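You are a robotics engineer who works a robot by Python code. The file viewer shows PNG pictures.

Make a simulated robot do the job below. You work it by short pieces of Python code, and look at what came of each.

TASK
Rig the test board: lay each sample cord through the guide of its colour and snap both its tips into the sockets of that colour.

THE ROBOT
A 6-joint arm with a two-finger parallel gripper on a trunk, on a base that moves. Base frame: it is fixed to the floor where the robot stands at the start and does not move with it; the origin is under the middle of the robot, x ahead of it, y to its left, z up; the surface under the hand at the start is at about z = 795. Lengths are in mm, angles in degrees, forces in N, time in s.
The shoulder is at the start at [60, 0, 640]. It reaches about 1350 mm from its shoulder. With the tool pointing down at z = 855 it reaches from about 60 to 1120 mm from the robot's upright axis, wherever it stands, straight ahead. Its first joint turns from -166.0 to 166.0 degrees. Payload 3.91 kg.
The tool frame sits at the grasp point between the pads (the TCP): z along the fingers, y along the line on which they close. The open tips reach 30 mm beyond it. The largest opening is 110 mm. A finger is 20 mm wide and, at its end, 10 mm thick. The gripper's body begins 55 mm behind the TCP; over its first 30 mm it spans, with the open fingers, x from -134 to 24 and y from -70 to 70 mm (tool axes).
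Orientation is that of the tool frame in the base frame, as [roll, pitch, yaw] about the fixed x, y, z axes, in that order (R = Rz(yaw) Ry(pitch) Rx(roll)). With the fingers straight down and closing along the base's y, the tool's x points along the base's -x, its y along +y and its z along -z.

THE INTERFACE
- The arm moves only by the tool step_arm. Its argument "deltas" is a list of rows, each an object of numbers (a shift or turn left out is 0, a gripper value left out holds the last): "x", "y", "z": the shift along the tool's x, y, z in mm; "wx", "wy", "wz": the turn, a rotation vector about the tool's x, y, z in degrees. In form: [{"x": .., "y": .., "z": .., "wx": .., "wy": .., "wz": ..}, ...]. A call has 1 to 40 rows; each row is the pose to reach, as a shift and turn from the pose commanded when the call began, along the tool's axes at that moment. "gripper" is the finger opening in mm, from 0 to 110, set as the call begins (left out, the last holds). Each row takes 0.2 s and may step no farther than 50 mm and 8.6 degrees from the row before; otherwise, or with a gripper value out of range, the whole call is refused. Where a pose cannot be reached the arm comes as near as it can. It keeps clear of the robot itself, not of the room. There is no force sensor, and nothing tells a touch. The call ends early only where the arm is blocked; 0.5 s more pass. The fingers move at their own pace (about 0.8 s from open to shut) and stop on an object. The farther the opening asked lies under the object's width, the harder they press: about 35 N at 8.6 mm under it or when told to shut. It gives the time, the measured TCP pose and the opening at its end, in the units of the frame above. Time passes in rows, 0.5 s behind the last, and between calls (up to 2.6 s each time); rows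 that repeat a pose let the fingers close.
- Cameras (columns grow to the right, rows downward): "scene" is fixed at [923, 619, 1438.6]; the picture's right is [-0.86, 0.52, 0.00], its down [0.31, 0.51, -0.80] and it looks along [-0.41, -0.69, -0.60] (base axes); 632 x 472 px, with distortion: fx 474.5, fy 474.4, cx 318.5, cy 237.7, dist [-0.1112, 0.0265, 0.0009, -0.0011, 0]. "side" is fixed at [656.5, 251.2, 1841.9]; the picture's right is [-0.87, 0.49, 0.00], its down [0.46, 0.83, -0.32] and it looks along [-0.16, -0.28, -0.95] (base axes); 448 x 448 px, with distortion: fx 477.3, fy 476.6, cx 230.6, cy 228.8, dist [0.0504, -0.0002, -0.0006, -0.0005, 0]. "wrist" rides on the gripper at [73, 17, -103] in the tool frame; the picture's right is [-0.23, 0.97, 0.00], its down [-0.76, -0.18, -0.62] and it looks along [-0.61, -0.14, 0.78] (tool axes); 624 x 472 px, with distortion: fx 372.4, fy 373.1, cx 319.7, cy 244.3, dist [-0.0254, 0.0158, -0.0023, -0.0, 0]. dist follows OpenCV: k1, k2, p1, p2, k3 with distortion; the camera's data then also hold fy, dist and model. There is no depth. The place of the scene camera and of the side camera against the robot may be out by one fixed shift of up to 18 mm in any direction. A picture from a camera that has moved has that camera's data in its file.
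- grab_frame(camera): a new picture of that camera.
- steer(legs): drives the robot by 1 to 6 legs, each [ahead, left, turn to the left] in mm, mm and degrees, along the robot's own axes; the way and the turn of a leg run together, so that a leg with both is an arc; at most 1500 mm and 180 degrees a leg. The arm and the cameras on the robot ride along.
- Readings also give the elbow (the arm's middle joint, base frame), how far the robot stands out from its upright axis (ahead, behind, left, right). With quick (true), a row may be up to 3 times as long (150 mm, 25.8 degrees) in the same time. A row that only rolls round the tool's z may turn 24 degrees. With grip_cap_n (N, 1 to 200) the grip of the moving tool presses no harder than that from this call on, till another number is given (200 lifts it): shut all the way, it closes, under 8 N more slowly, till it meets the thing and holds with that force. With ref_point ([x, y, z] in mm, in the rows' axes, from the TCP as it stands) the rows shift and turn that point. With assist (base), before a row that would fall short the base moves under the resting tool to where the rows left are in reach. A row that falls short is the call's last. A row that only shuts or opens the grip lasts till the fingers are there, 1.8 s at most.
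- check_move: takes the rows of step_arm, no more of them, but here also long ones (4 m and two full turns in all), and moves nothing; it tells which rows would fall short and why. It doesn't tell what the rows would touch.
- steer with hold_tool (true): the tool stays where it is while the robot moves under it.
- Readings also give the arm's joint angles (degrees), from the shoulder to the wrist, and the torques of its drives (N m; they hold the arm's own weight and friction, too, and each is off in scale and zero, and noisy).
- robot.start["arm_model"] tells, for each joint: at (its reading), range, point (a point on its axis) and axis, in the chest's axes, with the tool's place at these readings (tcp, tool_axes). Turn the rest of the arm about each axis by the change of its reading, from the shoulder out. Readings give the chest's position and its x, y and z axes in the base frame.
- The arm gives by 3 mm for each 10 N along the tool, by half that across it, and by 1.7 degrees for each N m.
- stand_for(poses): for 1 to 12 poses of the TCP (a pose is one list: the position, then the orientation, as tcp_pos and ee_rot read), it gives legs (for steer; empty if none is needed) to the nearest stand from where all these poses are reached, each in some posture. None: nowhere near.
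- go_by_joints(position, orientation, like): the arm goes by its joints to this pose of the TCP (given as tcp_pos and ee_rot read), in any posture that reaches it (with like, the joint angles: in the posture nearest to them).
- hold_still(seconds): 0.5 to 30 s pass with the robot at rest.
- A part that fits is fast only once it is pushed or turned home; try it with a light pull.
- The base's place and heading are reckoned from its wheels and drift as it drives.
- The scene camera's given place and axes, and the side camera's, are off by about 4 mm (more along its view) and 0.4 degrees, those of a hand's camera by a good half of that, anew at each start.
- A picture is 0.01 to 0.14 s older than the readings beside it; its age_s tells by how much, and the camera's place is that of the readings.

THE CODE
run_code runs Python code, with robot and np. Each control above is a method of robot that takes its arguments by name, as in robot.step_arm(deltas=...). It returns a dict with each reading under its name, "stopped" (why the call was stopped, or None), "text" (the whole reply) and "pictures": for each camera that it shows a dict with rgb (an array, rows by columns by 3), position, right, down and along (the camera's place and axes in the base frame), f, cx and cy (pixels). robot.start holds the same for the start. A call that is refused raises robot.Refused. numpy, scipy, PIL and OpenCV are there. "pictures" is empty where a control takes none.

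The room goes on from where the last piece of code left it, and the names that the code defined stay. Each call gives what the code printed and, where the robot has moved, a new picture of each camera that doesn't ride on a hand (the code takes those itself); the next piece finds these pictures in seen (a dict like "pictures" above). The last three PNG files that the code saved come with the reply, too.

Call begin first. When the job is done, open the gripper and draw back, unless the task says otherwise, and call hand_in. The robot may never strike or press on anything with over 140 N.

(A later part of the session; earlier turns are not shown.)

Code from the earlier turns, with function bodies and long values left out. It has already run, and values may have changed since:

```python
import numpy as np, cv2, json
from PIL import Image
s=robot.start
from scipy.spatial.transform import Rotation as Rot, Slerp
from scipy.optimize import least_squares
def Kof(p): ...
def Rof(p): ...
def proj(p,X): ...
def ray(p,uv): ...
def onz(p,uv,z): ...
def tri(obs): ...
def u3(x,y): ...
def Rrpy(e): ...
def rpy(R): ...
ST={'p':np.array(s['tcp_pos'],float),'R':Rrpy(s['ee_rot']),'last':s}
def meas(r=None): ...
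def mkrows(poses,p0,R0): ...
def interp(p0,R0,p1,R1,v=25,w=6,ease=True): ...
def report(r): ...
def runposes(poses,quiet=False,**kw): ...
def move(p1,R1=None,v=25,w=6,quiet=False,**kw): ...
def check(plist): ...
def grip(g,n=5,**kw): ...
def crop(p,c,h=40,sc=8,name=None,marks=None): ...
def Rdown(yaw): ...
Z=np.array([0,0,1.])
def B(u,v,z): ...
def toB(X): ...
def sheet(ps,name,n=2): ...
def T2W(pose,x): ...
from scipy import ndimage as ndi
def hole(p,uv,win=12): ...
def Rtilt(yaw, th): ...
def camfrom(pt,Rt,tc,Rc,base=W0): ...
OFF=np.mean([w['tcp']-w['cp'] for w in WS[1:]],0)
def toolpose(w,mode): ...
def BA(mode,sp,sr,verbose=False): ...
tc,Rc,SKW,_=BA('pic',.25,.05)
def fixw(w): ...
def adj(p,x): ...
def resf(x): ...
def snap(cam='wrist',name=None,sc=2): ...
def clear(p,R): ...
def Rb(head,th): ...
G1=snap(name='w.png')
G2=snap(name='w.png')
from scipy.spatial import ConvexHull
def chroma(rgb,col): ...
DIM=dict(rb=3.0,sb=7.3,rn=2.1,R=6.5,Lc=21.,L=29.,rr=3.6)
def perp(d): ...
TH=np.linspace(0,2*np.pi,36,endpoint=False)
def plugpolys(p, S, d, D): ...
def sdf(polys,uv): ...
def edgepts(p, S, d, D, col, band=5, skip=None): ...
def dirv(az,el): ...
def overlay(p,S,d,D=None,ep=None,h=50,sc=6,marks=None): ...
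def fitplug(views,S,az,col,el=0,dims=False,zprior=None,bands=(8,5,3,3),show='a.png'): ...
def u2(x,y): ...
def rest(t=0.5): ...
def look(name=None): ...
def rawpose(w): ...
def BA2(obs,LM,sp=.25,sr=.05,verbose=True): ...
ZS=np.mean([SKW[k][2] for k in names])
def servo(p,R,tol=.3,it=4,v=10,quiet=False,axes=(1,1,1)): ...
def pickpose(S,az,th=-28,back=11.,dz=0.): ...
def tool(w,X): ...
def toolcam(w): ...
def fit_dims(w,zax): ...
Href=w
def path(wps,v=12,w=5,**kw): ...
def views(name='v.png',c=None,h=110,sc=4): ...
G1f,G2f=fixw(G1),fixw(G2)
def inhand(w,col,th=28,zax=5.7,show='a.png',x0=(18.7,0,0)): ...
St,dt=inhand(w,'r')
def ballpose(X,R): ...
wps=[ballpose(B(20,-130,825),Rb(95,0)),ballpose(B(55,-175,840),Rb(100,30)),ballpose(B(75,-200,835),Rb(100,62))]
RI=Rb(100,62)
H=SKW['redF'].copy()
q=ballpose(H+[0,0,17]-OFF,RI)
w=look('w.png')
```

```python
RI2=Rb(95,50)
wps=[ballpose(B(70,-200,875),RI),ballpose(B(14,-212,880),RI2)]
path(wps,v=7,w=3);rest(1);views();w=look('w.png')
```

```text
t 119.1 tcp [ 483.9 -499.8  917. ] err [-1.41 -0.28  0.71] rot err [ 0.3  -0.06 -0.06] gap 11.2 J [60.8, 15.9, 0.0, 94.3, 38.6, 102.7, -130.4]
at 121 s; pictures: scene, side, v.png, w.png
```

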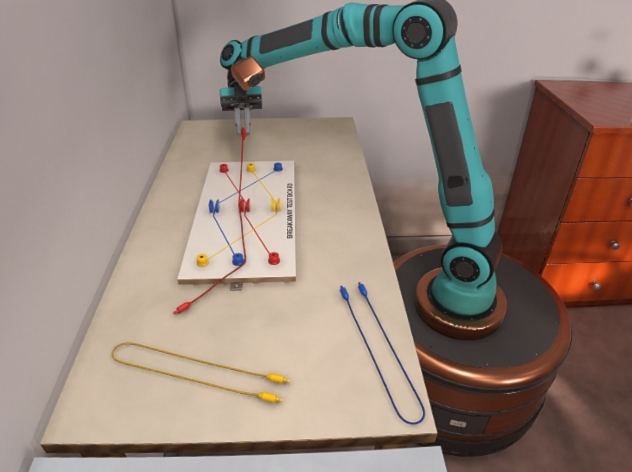

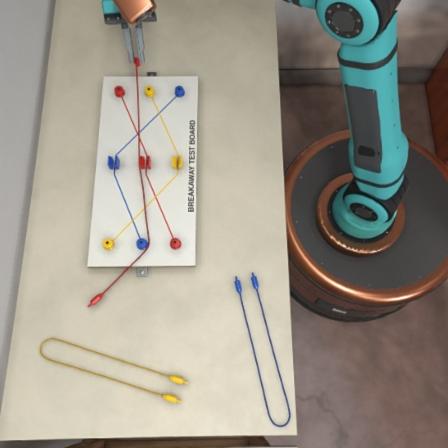

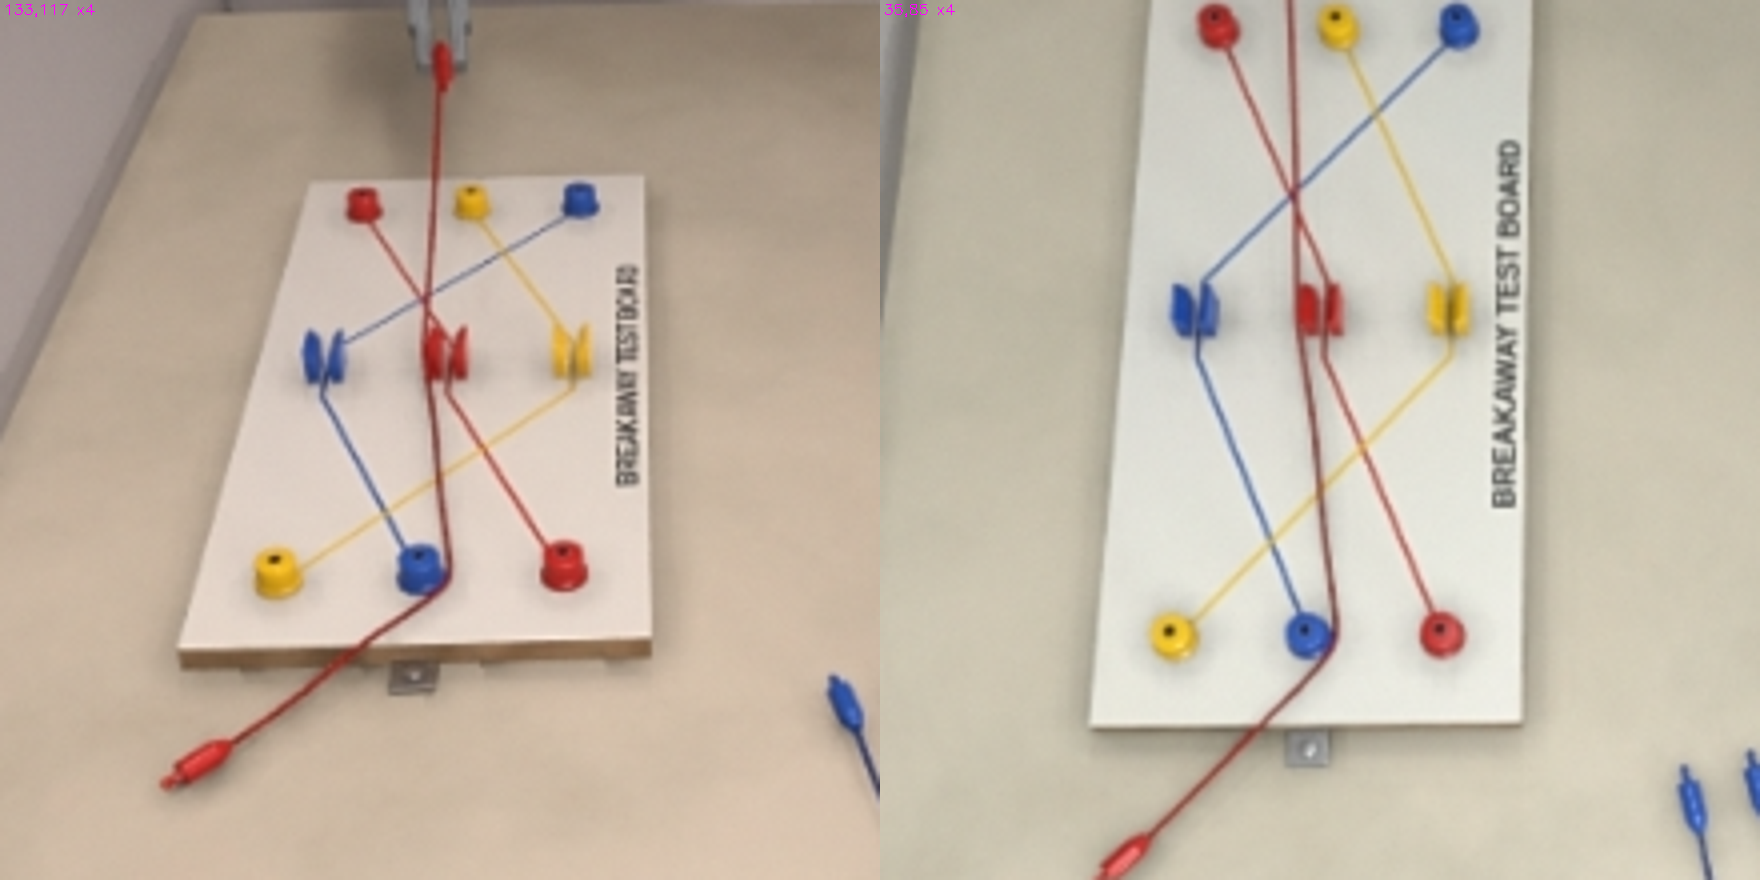

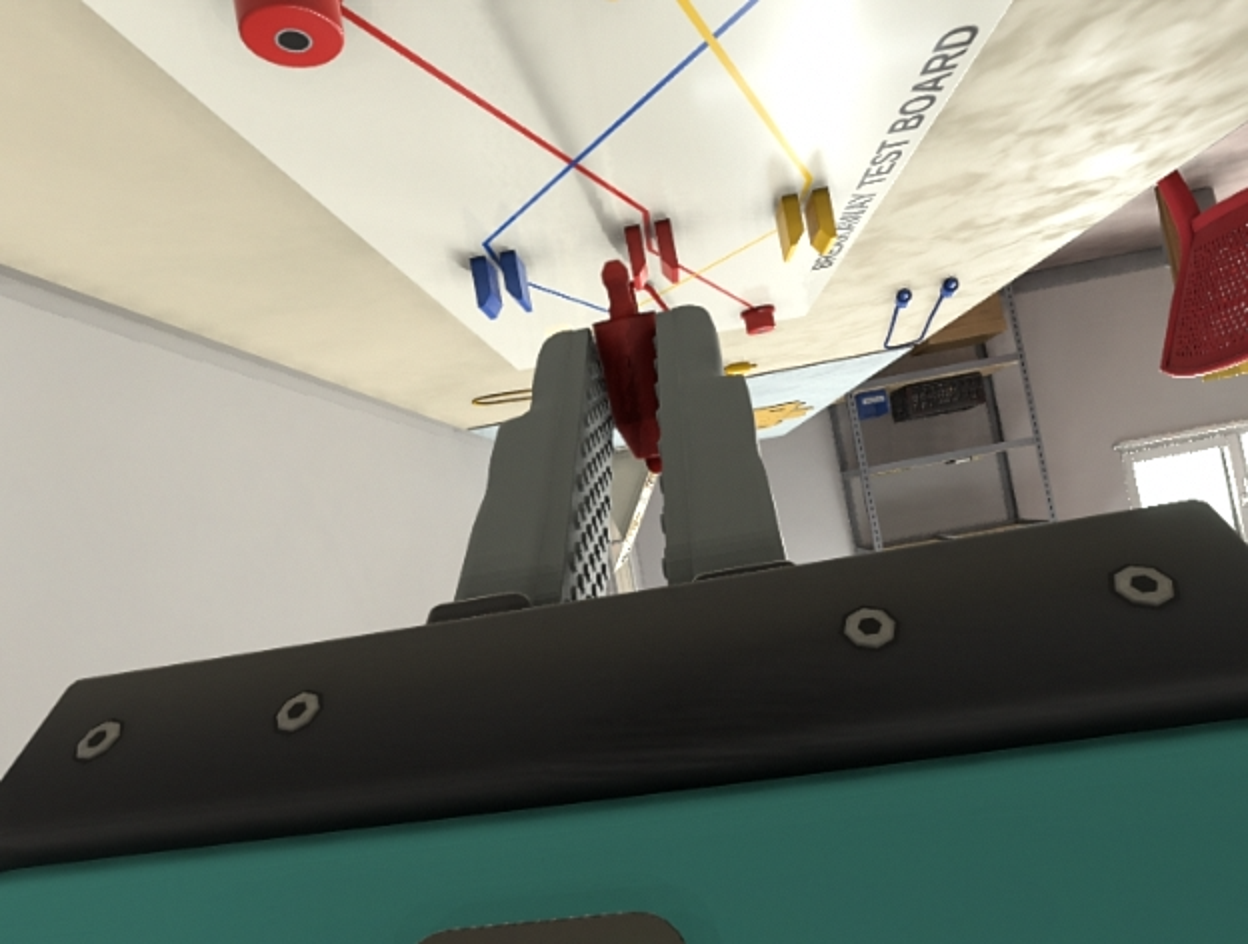

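```python
path([ballpose(B(14,-195,945),RI2),ballpose(B(12,-172,985),RI2)],v=7,w=3);rest(1);a,b=views()
def cordpt(a,b,ua,ub): X,e=tri([(a,ua),(b,ub)]);return toB(X),e
```

```text
t 124.9 tcp [ 501.6 -462.9 1023.6] err [-0.83  0.42  2.31] rot err [ 0.2  -0.29  0.03] gap 11.2 J [58.1, 11.7, 0.0, 88.7, 41.6, 108.3, -122.2]
at 126 s; pictures: scene, side, v.png
```

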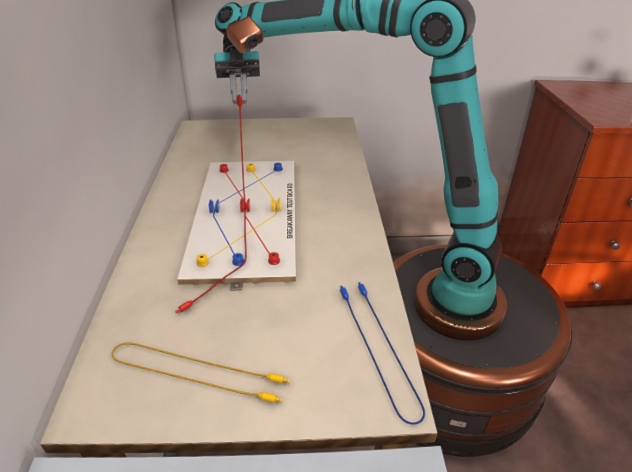

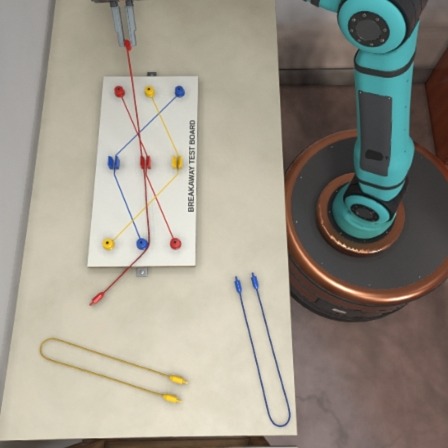

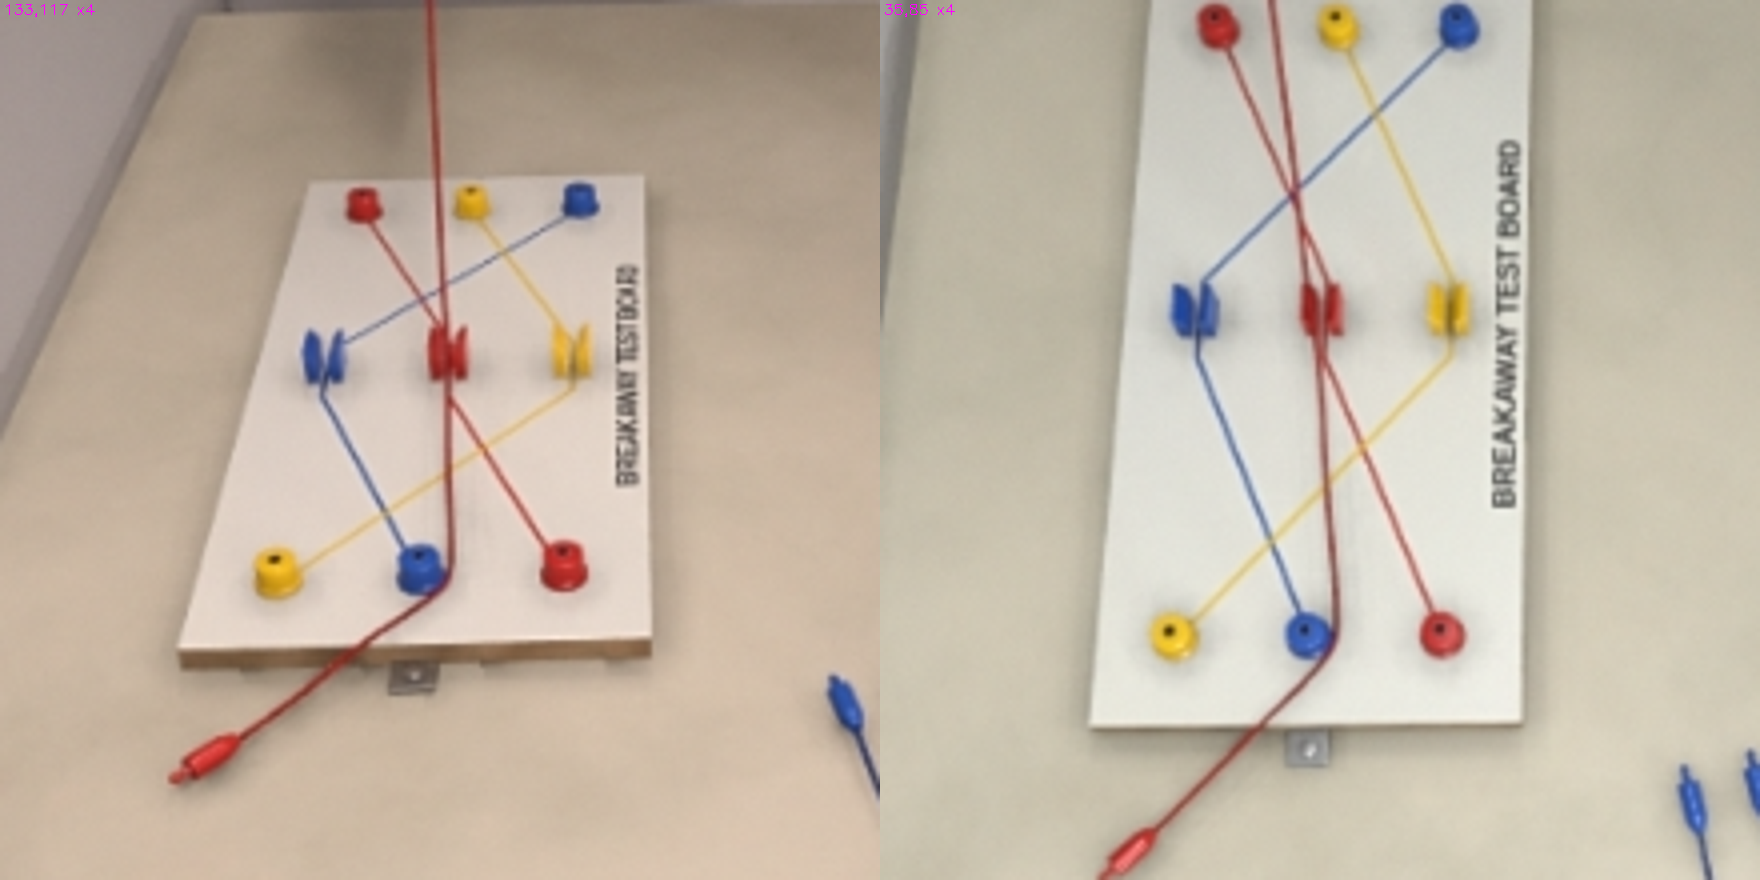

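```python
path([ballpose(B(12,-175,900),RI2),ballpose(B(14,-180,850),RI2)],v=9,w=3);w=look('w.png')
path([ballpose(B(60,-195,835),RI),ballpose(H+[0,0,10]-OFF,RI)],v=6,w=3)
w=look('w2.png');views();
```

```text
t 129.7 tcp [ 500.8 -469.3  887.5] err [0.39 2.01 1.21] rot err [ 0.02 -0.22  0.03] gap 11.2 J [58.5, 15.1, 0.0, 98.7, 39.4, 98.3, -131.3]  
t 133.7 tcp [ 544.3 -526.3  852.9] err [-0.69 -0.74  1.82] rot err [0.11 0.01 0.15] gap 11.2 J [58.5, 26.1, 0.0, 89.9, 45.0, 108.0, -134.2]
at 134 s; pictures: scene, side, w.png, w2.png, v.png
```

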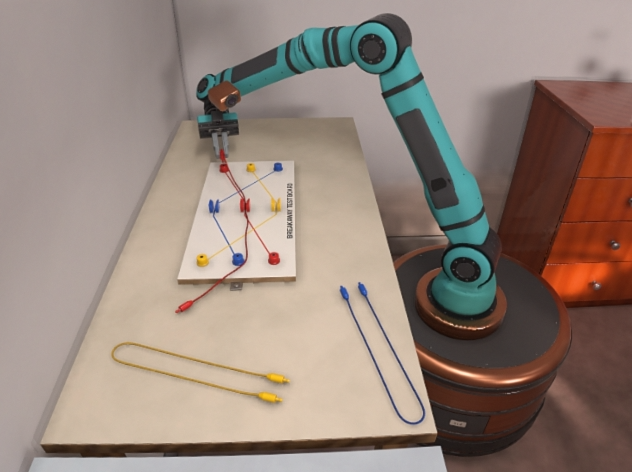

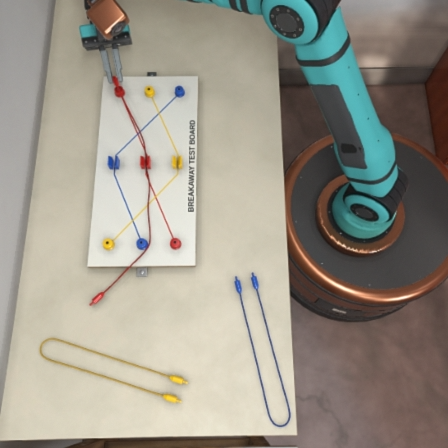

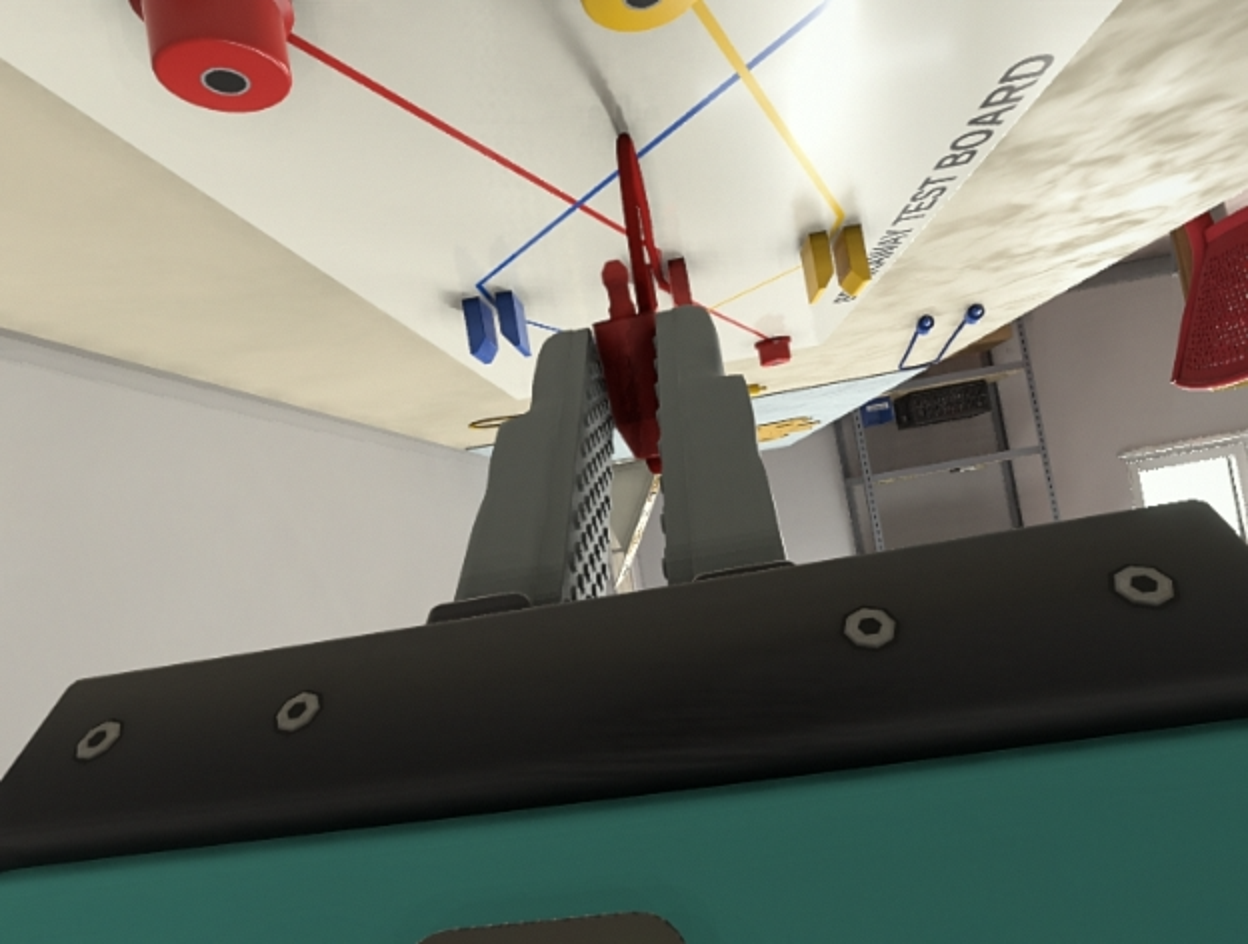

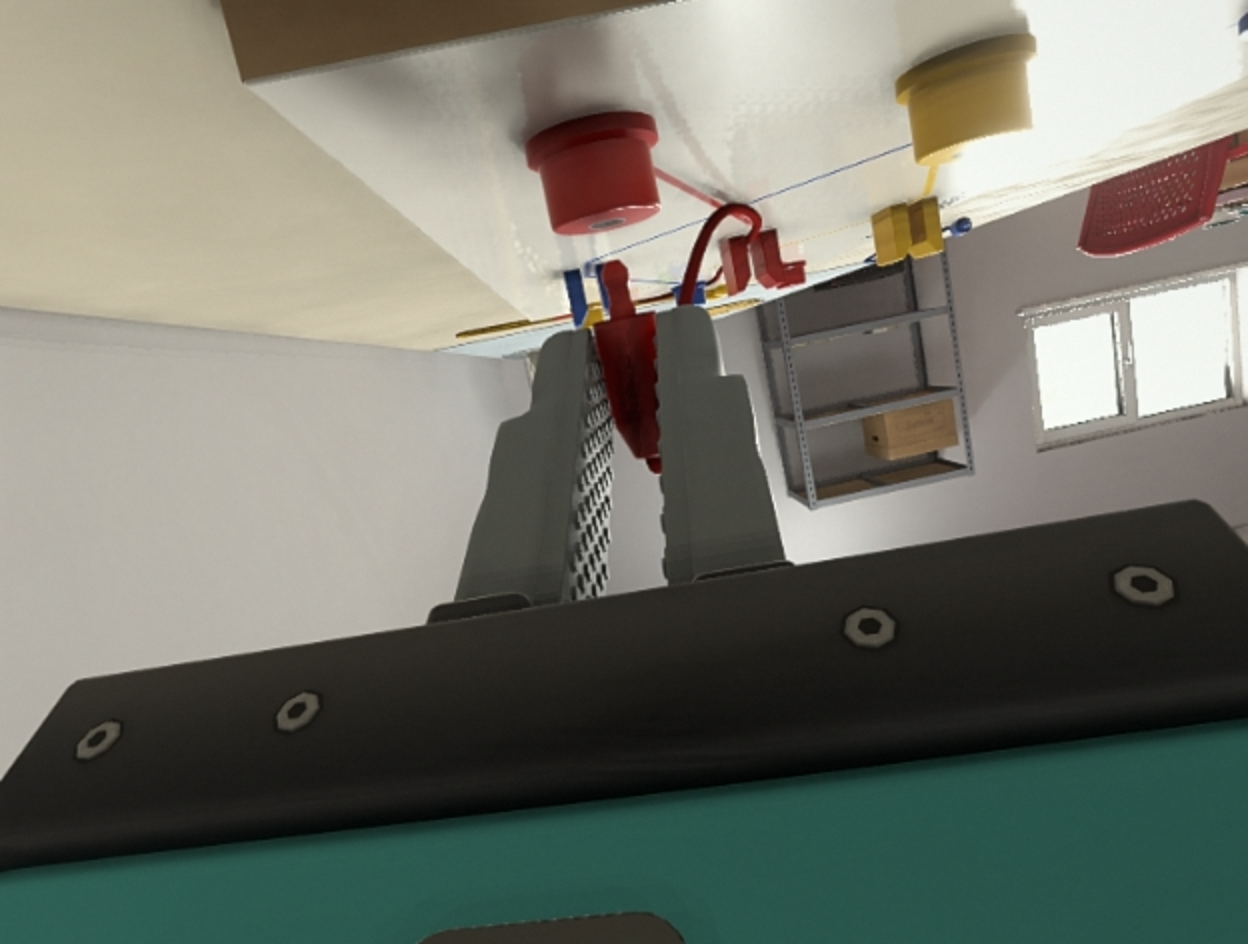

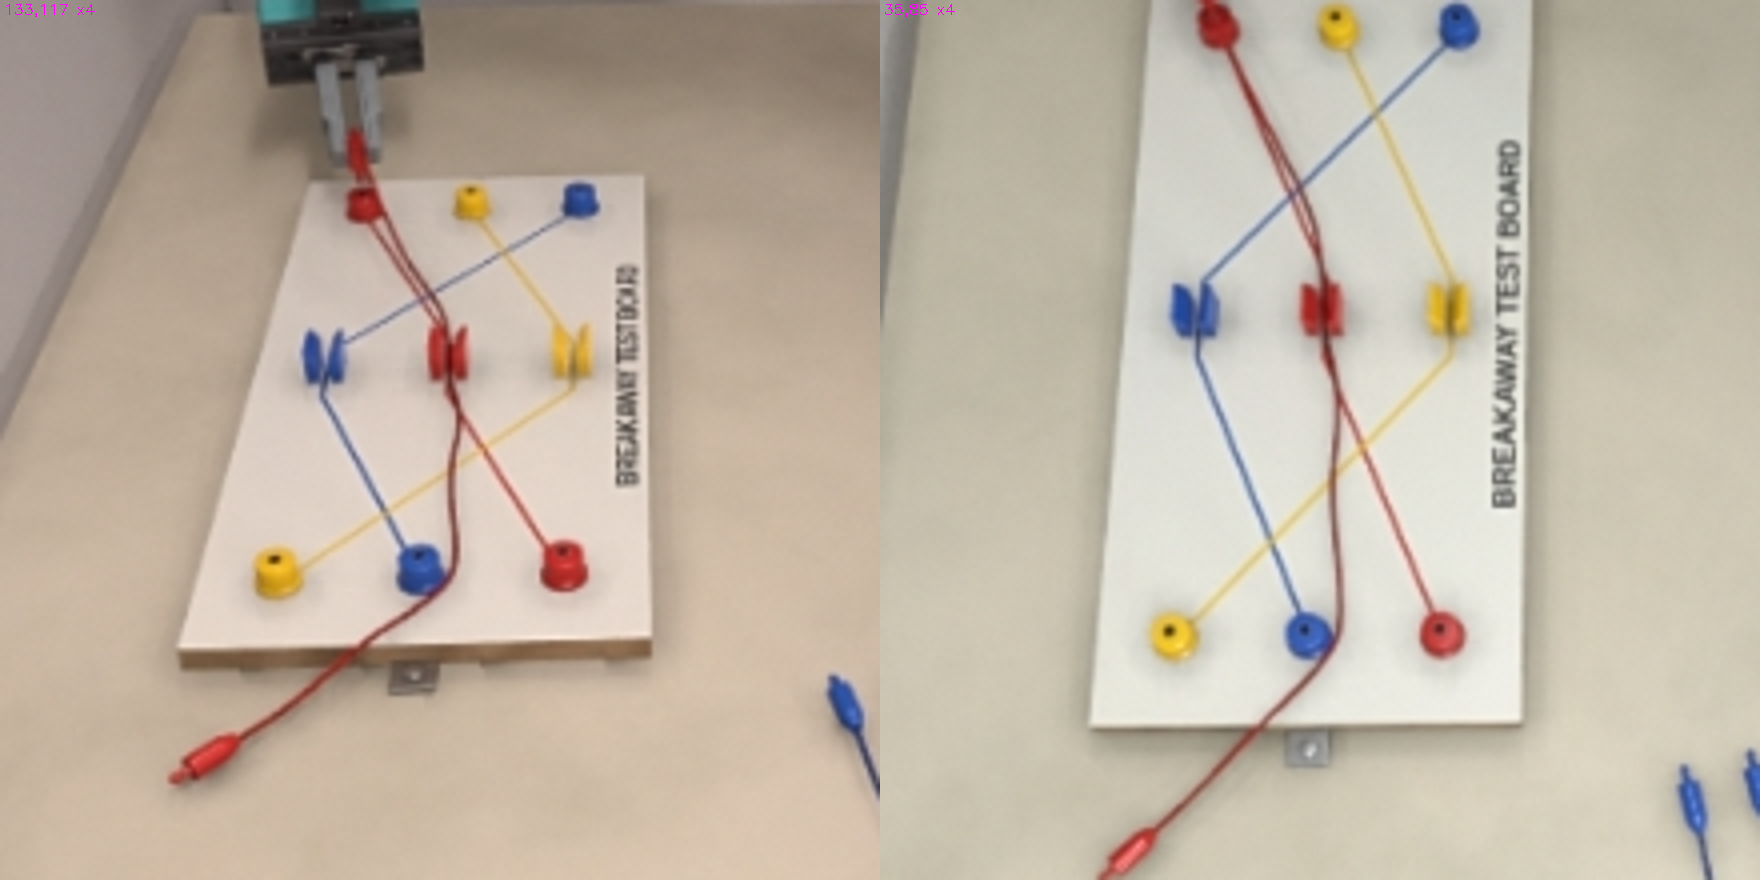

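```python
SD_=dict(R=11.,Rf=12.5,h=13.,hf=3.5)
def sockpolys(p,X,D,ax=Z):
    a,b=perp(ax);ring=np.outer(np.cos(TH),a)+np.outer(np.sin(TH),b)
    top=np.r_[X+ring*(D['R']-.6),X-ax*.6+ring*D['R'],X-ax*D['h']+ring*D['R']]
    fl=np.r_[X-ax*D['h']+ring*D['Rf'],X-ax*(D['h']+D['hf'])+ring*D['Rf']]
    return [proj(p,top),proj(p,fl)]
def edges_of(p,polys,col,band,skip=None,thr=2.0):
    ch=chroma(p['rgb'],col);out=[]
    for q in polys:
        h=q[ConvexHull(q).vertices];h=np.r_[h,h[:1]];seg=np.diff(h,axis=0);ln=np.linalg.norm(seg,axis=1);cs=np.r_[0,np.cumsum(ln)]
        for t in np.arange(0,cs[-1],1.0):
            k=min(np.searchsorted(cs,t,'right')-1,len(seg)-1);x=h[k]+seg[k]*(t-cs[k])/ln[k];n=np.array([seg[k][1],-seg[k][0]])/ln[k]
            if sdf(polys,(x+n*1.5)[None])[0]<1.0: continue
            if skip is not None and skip(x): continue
            ts=np.arange(-band,band+.01,.25);pp=x+np.outer(ts,n)
            if pp.min()<0 or pp[:,0].max()>ch.shape[1]-1 or pp[:,1].max()>ch.shape[0]-1: continue
            v=ndi.map_coordinates(ch,[pp[:,1],pp[:,0]],order=1)
            gr=-np.gradient(ndi.gaussian_filter1d(v,2));j=gr.argmax()
            if j<2 or j>len(ts)-3 or gr[j]<thr: continue
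            lo,hi=max(0,j-6),min(len(ts),j+7);wv=np.clip(gr[lo:hi],0,None)**2
            out.append(x+n*(ts[lo:hi]@wv/wv.sum()))
    return np.array(out).reshape(-1,2)
def drawpolys(a,polys,o,sc,colr=(0,255,0)):
    for q in polys:
        q=q[ConvexHull(q).vertices];cv2.polylines(a,[np.round(((q-o+.5)*sc-.5)*8).astype(np.int32)],True,colr,1,cv2.LINE_AA,3)
def sockfit(w,H,col,dims=False,sdepth=.5,show='a.png'):
    keys=list(SD_) if dims else [];x=np.r_[0,0,0.,[SD_[k] for k in keys]]
    e0=H-w['position'];e0/=np.linalg.norm(e0)
    def un(x): D=dict(SD_);D.update(zip(keys,x[3:]));return H+x[:3],D
    for bd in(9,5,3,3):
        e=edges_of(w,sockpolys(w,*un(x)),col,bd)
        o=least_squares(lambda y:np.r_[sdf(sockpolys(w,*un(y)),e),np.full(30,y[:3]@e0/sdepth*.3)],x,loss='soft_l1',f_scale=.4);x=o.x
    X,D=un(x);ball=w['pt']+w['Rtt']@(St+dt*DIM['sb']);off=X-ball
    print('sock shift',x[:3],'depth',(x[:3]@e0).round(2),'rms',np.sqrt(np.mean(o.fun**2)).round(2),dict(zip(keys,x[3:].round(2))),'| hole-ball (xyz)',off)
    if show:
        c=proj(w,X+[0,0,3])[0];a=crop(w,c,70,6,marks=proj(w,[X,ball,[ball[0],ball[1],X[2]]]));o_=np.round(c).astype(int)-70
        drawpolys(a,sockpolys(w,X,D),o_,6);drawpolys(a,plugpolys(toolcam(w),St,dt,DIM),o_,6,(0,255,255))
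        for q in e: cv2.circle(a,tuple(int(t) for t in np.round((q-o_+.5)*6-.5)),1,(255,255,255),-1)
        Image.fromarray(a).save(show)
    return X,D,off
X,D,off=sockfit(w,H,'r',dims=True,sdepth=.05)
print('cmd ball',ST['p']+OFF+ST['R']@(St+dt*DIM['sb'])-H,'pic-cmd',w['pt']-ST['p'])
```

```text
sock shift [ 0.3  -0.35 -1.22] depth -0.0 rms 0.26 {'R': np.float64(10.76), 'Rf': np.float64(12.79), 'h': np.float64(12.9), 'hf': np.float64(3.06)} | hole-ball (xyz) [ -0.68  -0.1  -10.14]
cmd ball [ 0.  0. 10.] pic-cmd [-0.01 -0.25  1.24]
at 134 s; pictures: a.png
```

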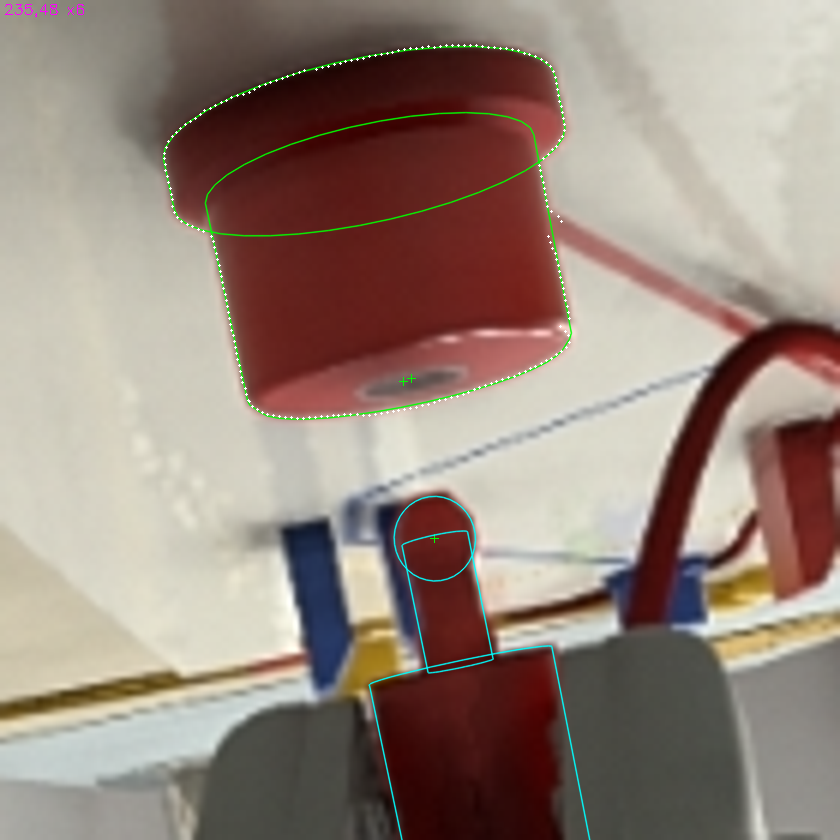

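```python
SD_.update(R=10.76,Rf=12.79,h=12.9,hf=3.06)
AM=s['arm_model']
def jac(J):
    # joint axes and points in the chest frame at joint readings J
    Rr=np.eye(3);t=np.zeros(3);out=[]
    for i in range(7):
        ax=np.array(AM['axis'][i]);pt=np.array(AM['point'][i])
        if np.linalg.norm(ax)<.5: out.append(None);continue
        a=Rr@ax;p_=Rr@pt+t;out.append((a,p_))
        Q=Rot.from_rotvec(a/np.linalg.norm(a)*np.radians(J[i]-AM['at'][i])).as_matrix()
        Rr=Q@Rr;t=Q@(t-p_)+p_
    return out,Rr@np.array(AM['tcp'])+t
def force(tq0,r=None,at=None):
    r=r or ST['last'];axs,tcp=jac(r['joint angles']);at=tcp+ST['R']@(St if at is None else at)
    d=np.array(r['joint torques'])-tq0;A=[];b=[]
    for i,sg in zip([0,1,3,4,5],[.4,.4,.35,.08,.08]):
        a,p_=axs[i];A.append(np.cross(a,at-p_)/1000/sg);b.append(-d[i]/sg)
    return np.linalg.lstsq(np.array(A),np.array(b),rcond=None)[0]
def tq(n=3):
    return np.mean([rest(.5)['joint torques'] for i in range(n)],0)
move(ST['p']+[-.6,-.1,-5],v=3,quiet=True);w=look();X,D,off=sockfit(w,H,'r')
tq0=tq();print(tq0)
ims=[]
for i in range(4):
    move(ST['p']+[0,0,-2],quiet=True);w=look()
    print(i,'cmd ball z-ZS',((ST['p']+OFF+ST['R']@(St+dt*DIM['sb']))[2]-ZS).round(1),'pic-cmd',w['pt']-ST['p']-OFF,'F',force(tq0),np.array(ST['last']['joint torques'])-tq0)
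    ims.append(crop(w,(310,145),50,5))
    if np.linalg.norm(force(tq0))>10: break
sheet(ims,'b.png')
```

```text
sock shift [-0.52 -0.42 -0.22] depth -0.56 rms 0.31 {} | hole-ball (xyz) [-0.46  1.23 -5.79]
[ -1.3  -43.27   4.08 -13.65   0.92   0.48   0.26]
0 cmd ball z-ZS 3.0 pic-cmd [-0.04 -1.01 -0.85] F [-0.1  -0.05  0.03] [ 0.01  0.17 -0.34  0.04  0.03  0.   -0.02]
1 cmd ball z-ZS 1.0 pic-cmd [ 0.32 -1.37 -0.91] F [0.2  0.86 1.01] [ 0.39  1.39 -0.02 -0.25 -0.21 -0.18  0.03]
2 cmd ball z-ZS -1.0 pic-cmd [ 0.2  -1.57  1.28] F [0.58 1.68 6.81] [ 0.74  5.93  0.06  1.24 -1.14 -1.03 -0.01]
3 cmd ball z-ZS -3.0 pic-cmd [ 0.46 -1.89  0.96] F [1.3  4.09 8.53] [ 2.67  7.75 -0.29  1.6  -1.5  -1.47 -0.08]
at 141 s; pictures: scene, side, a.png, b.png
```

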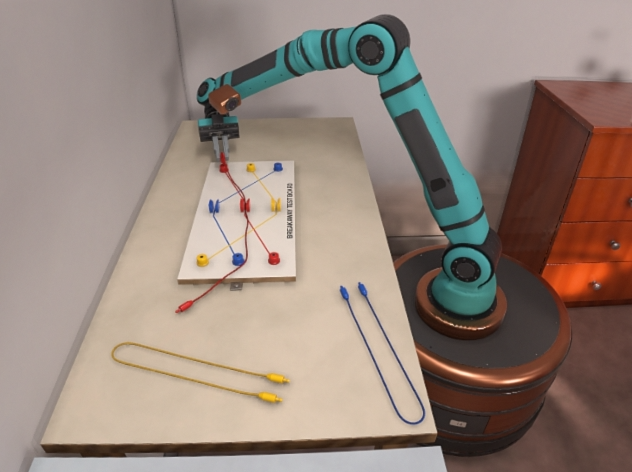

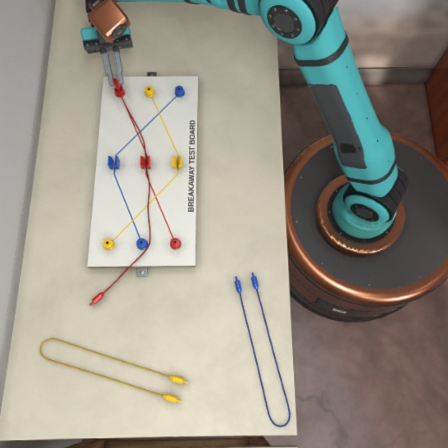

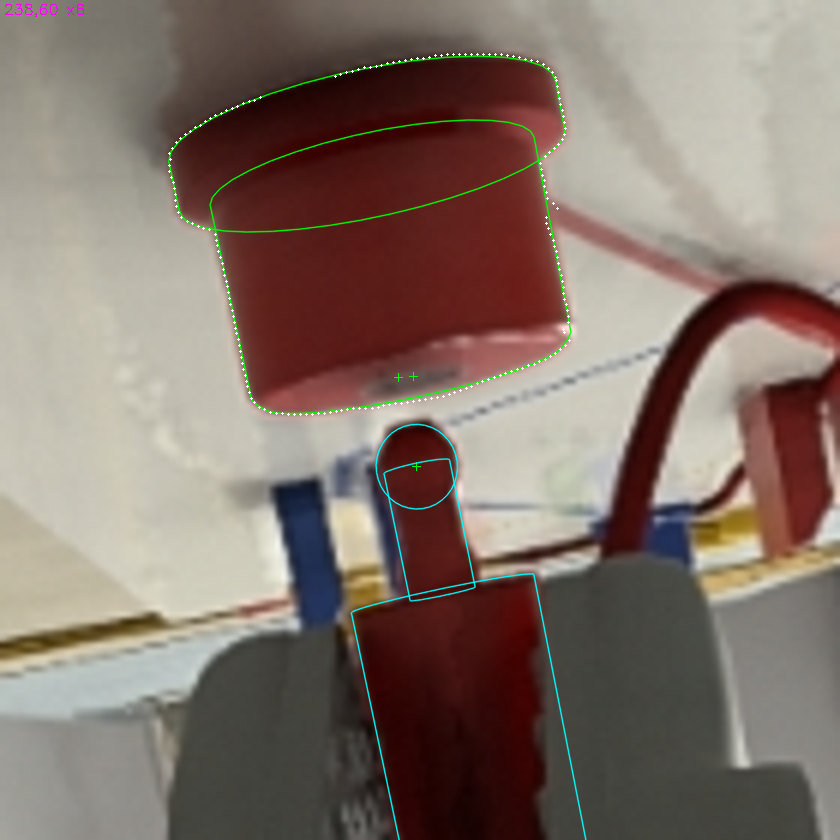

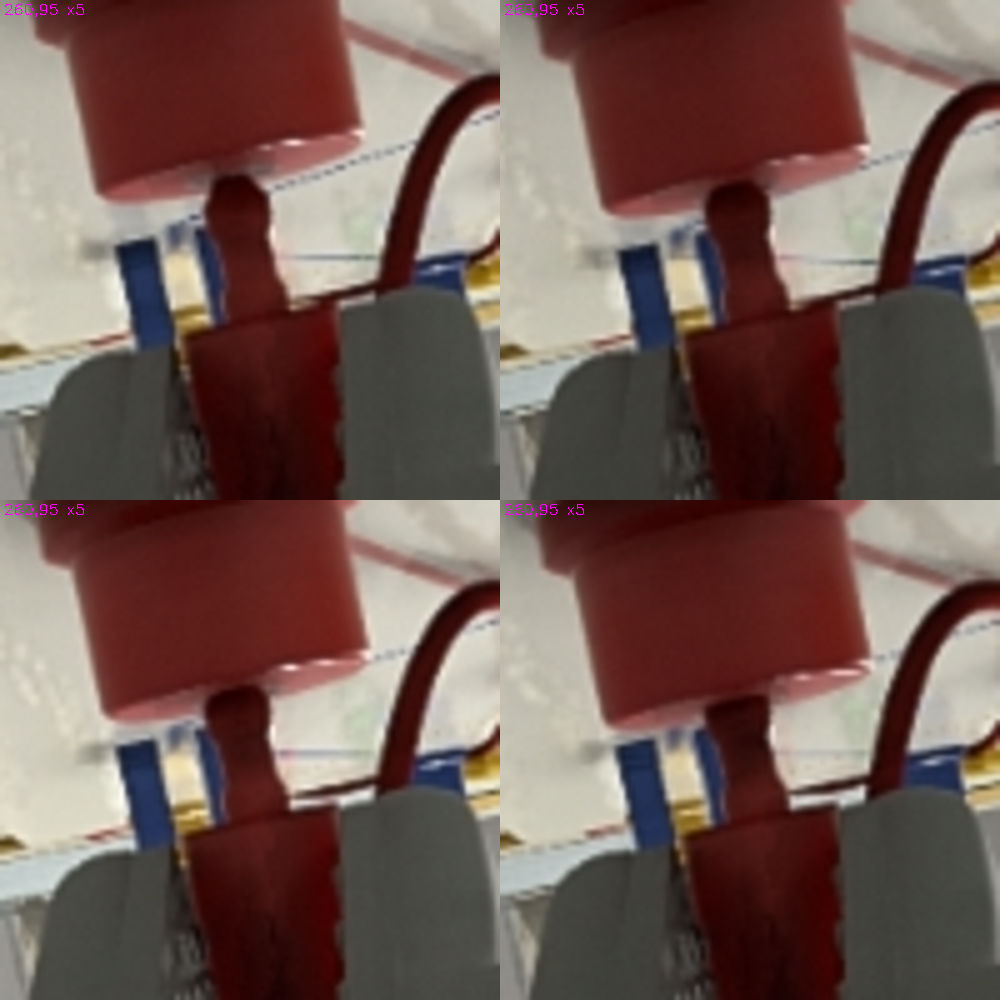

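```python
def step(d,ims=None):
    move(ST['p']+np.array(d,float),quiet=True);w=look();F=force(tq0)
    print('cmd ball z-ZS',((ST['p']+OFF+ST['R']@(St+dt*DIM['sb']))[2]-ZS).round(1),'pic-cmd',w['pt']-ST['p']-OFF,'F',F)
    if ims is not None: ims.append(crop(w,(310,150),50,5))
    return w,F
ims=[]
w,F=step([0.2,1.3,0],ims)
for i in range(3):
    w,F=step([0,0,-2],ims)
    if np.linalg.norm(F)>22: break
sheet(ims,'b.png')
```

```text
cmd ball z-ZS -3.0 pic-cmd [ 0.34 -1.74  0.31] F [-0.05  2.71  2.07]
cmd ball z-ZS -5.0 pic-cmd [ 1.11 -2.1   0.36] F [0.84 1.96 4.56]
cmd ball z-ZS -7.0 pic-cmd [ 1.42 -2.67  2.34] F [1.31 2.08 7.16]
cmd ball z-ZS -9.0 pic-cmd [ 0.02 -1.85  1.2 ] F [4.13 0.81 6.37]
at 145 s; pictures: scene, side, b.png
```

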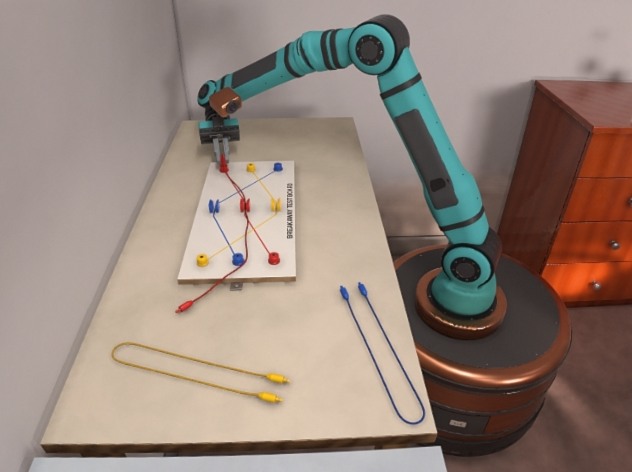

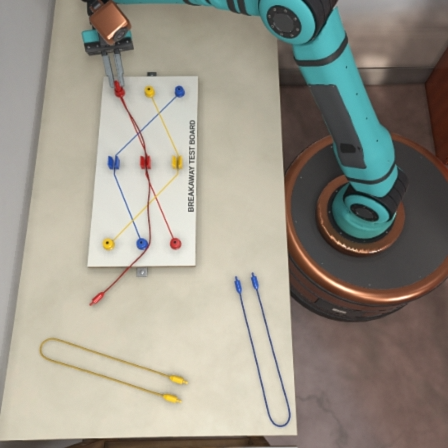

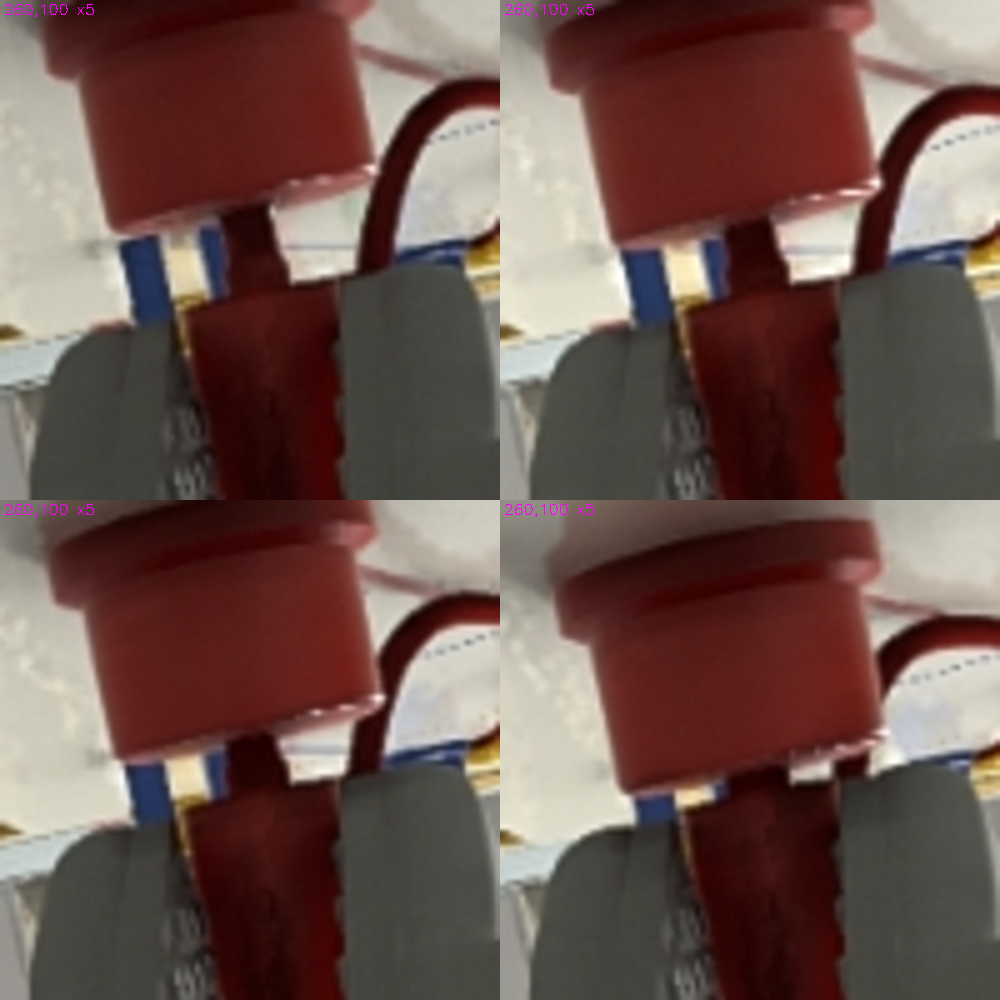

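```python
ims=[]
for i in range(6):
    w,F=step([0.3 if i==0 else 0,0,-1.5],ims)
    if np.linalg.norm(F)>20: break
sheet(ims,'b.png',3)
```

```text
cmd ball z-ZS -10.5 pic-cmd [-0.77 -1.61  1.23] F [2.26 0.85 6.62]
cmd ball z-ZS -12.0 pic-cmd [-0.83 -1.62  2.59] F [1.67 2.22 9.76]
cmd ball z-ZS -13.5 pic-cmd [ 1.05 -1.5   3.43] F [ 2.18  2.42 13.27]
cmd ball z-ZS -15.0 pic-cmd [-0.94 -1.34  4.91] F [ 1.06  0.94 18.45]
cmd ball z-ZS -16.5 pic-cmd [-0.06 -2.06  6.27] F [ 1.38  1.52 23.15]
at 150 s; pictures: scene, side, b.png
```

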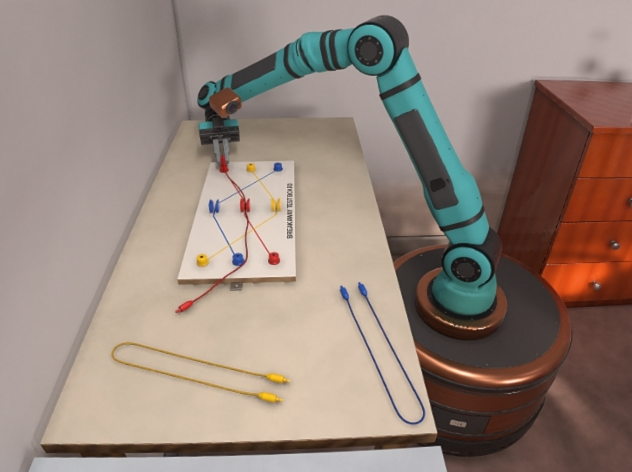

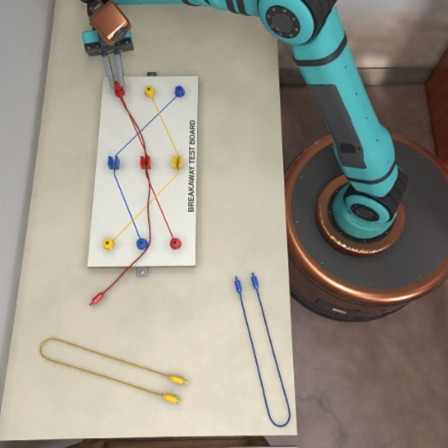

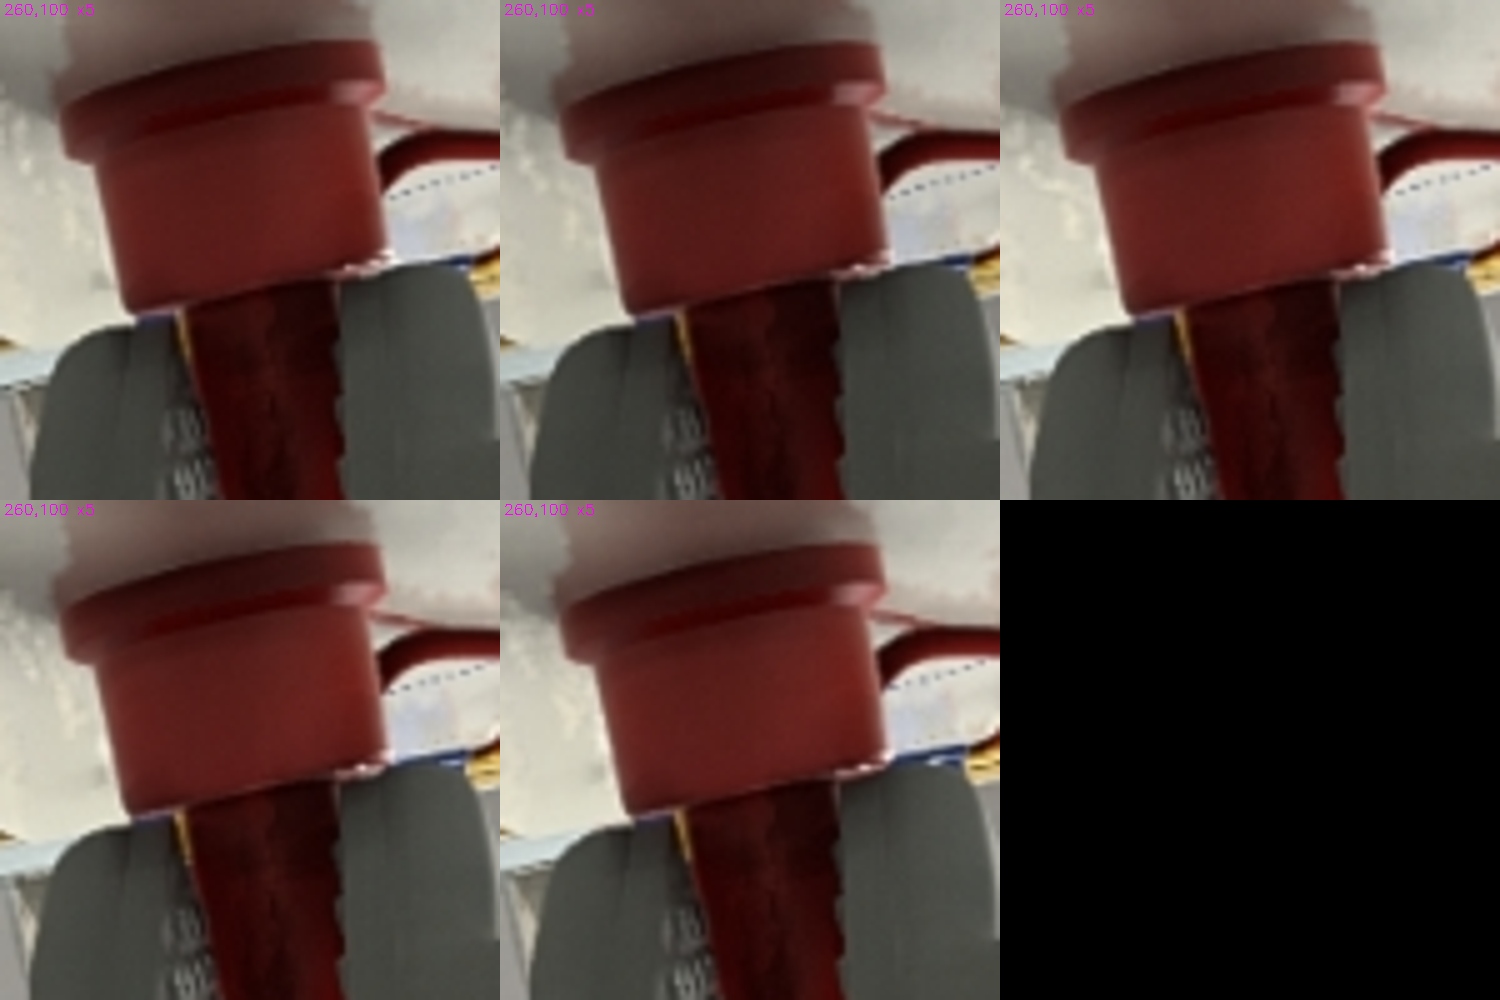

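```python
ims=[]
w,F=step([0,0,6.5],ims)
for i in range(5):
    w,F=step([0,0,.8],ims)
    if F[2]<-2.5: break
sheet(ims,'b.png',3)
```

```text
cmd ball z-ZS -10.0 pic-cmd [ 0.02 -1.44 -0.26] F [0.01 0.8  7.62]
cmd ball z-ZS -9.2 pic-cmd [ 0.37 -2.23 -1.28] F [-3.28  1.15  2.8 ]
cmd ball z-ZS -8.4 pic-cmd [ 0.01 -2.16 -0.71] F [-2.01 -1.11 -0.3 ]
cmd ball z-ZS -7.6 pic-cmd [ 1.16 -2.23 -1.55] F [-0.69  0.79 -4.88]
at 154 s; pictures: scene, side, b.png
```

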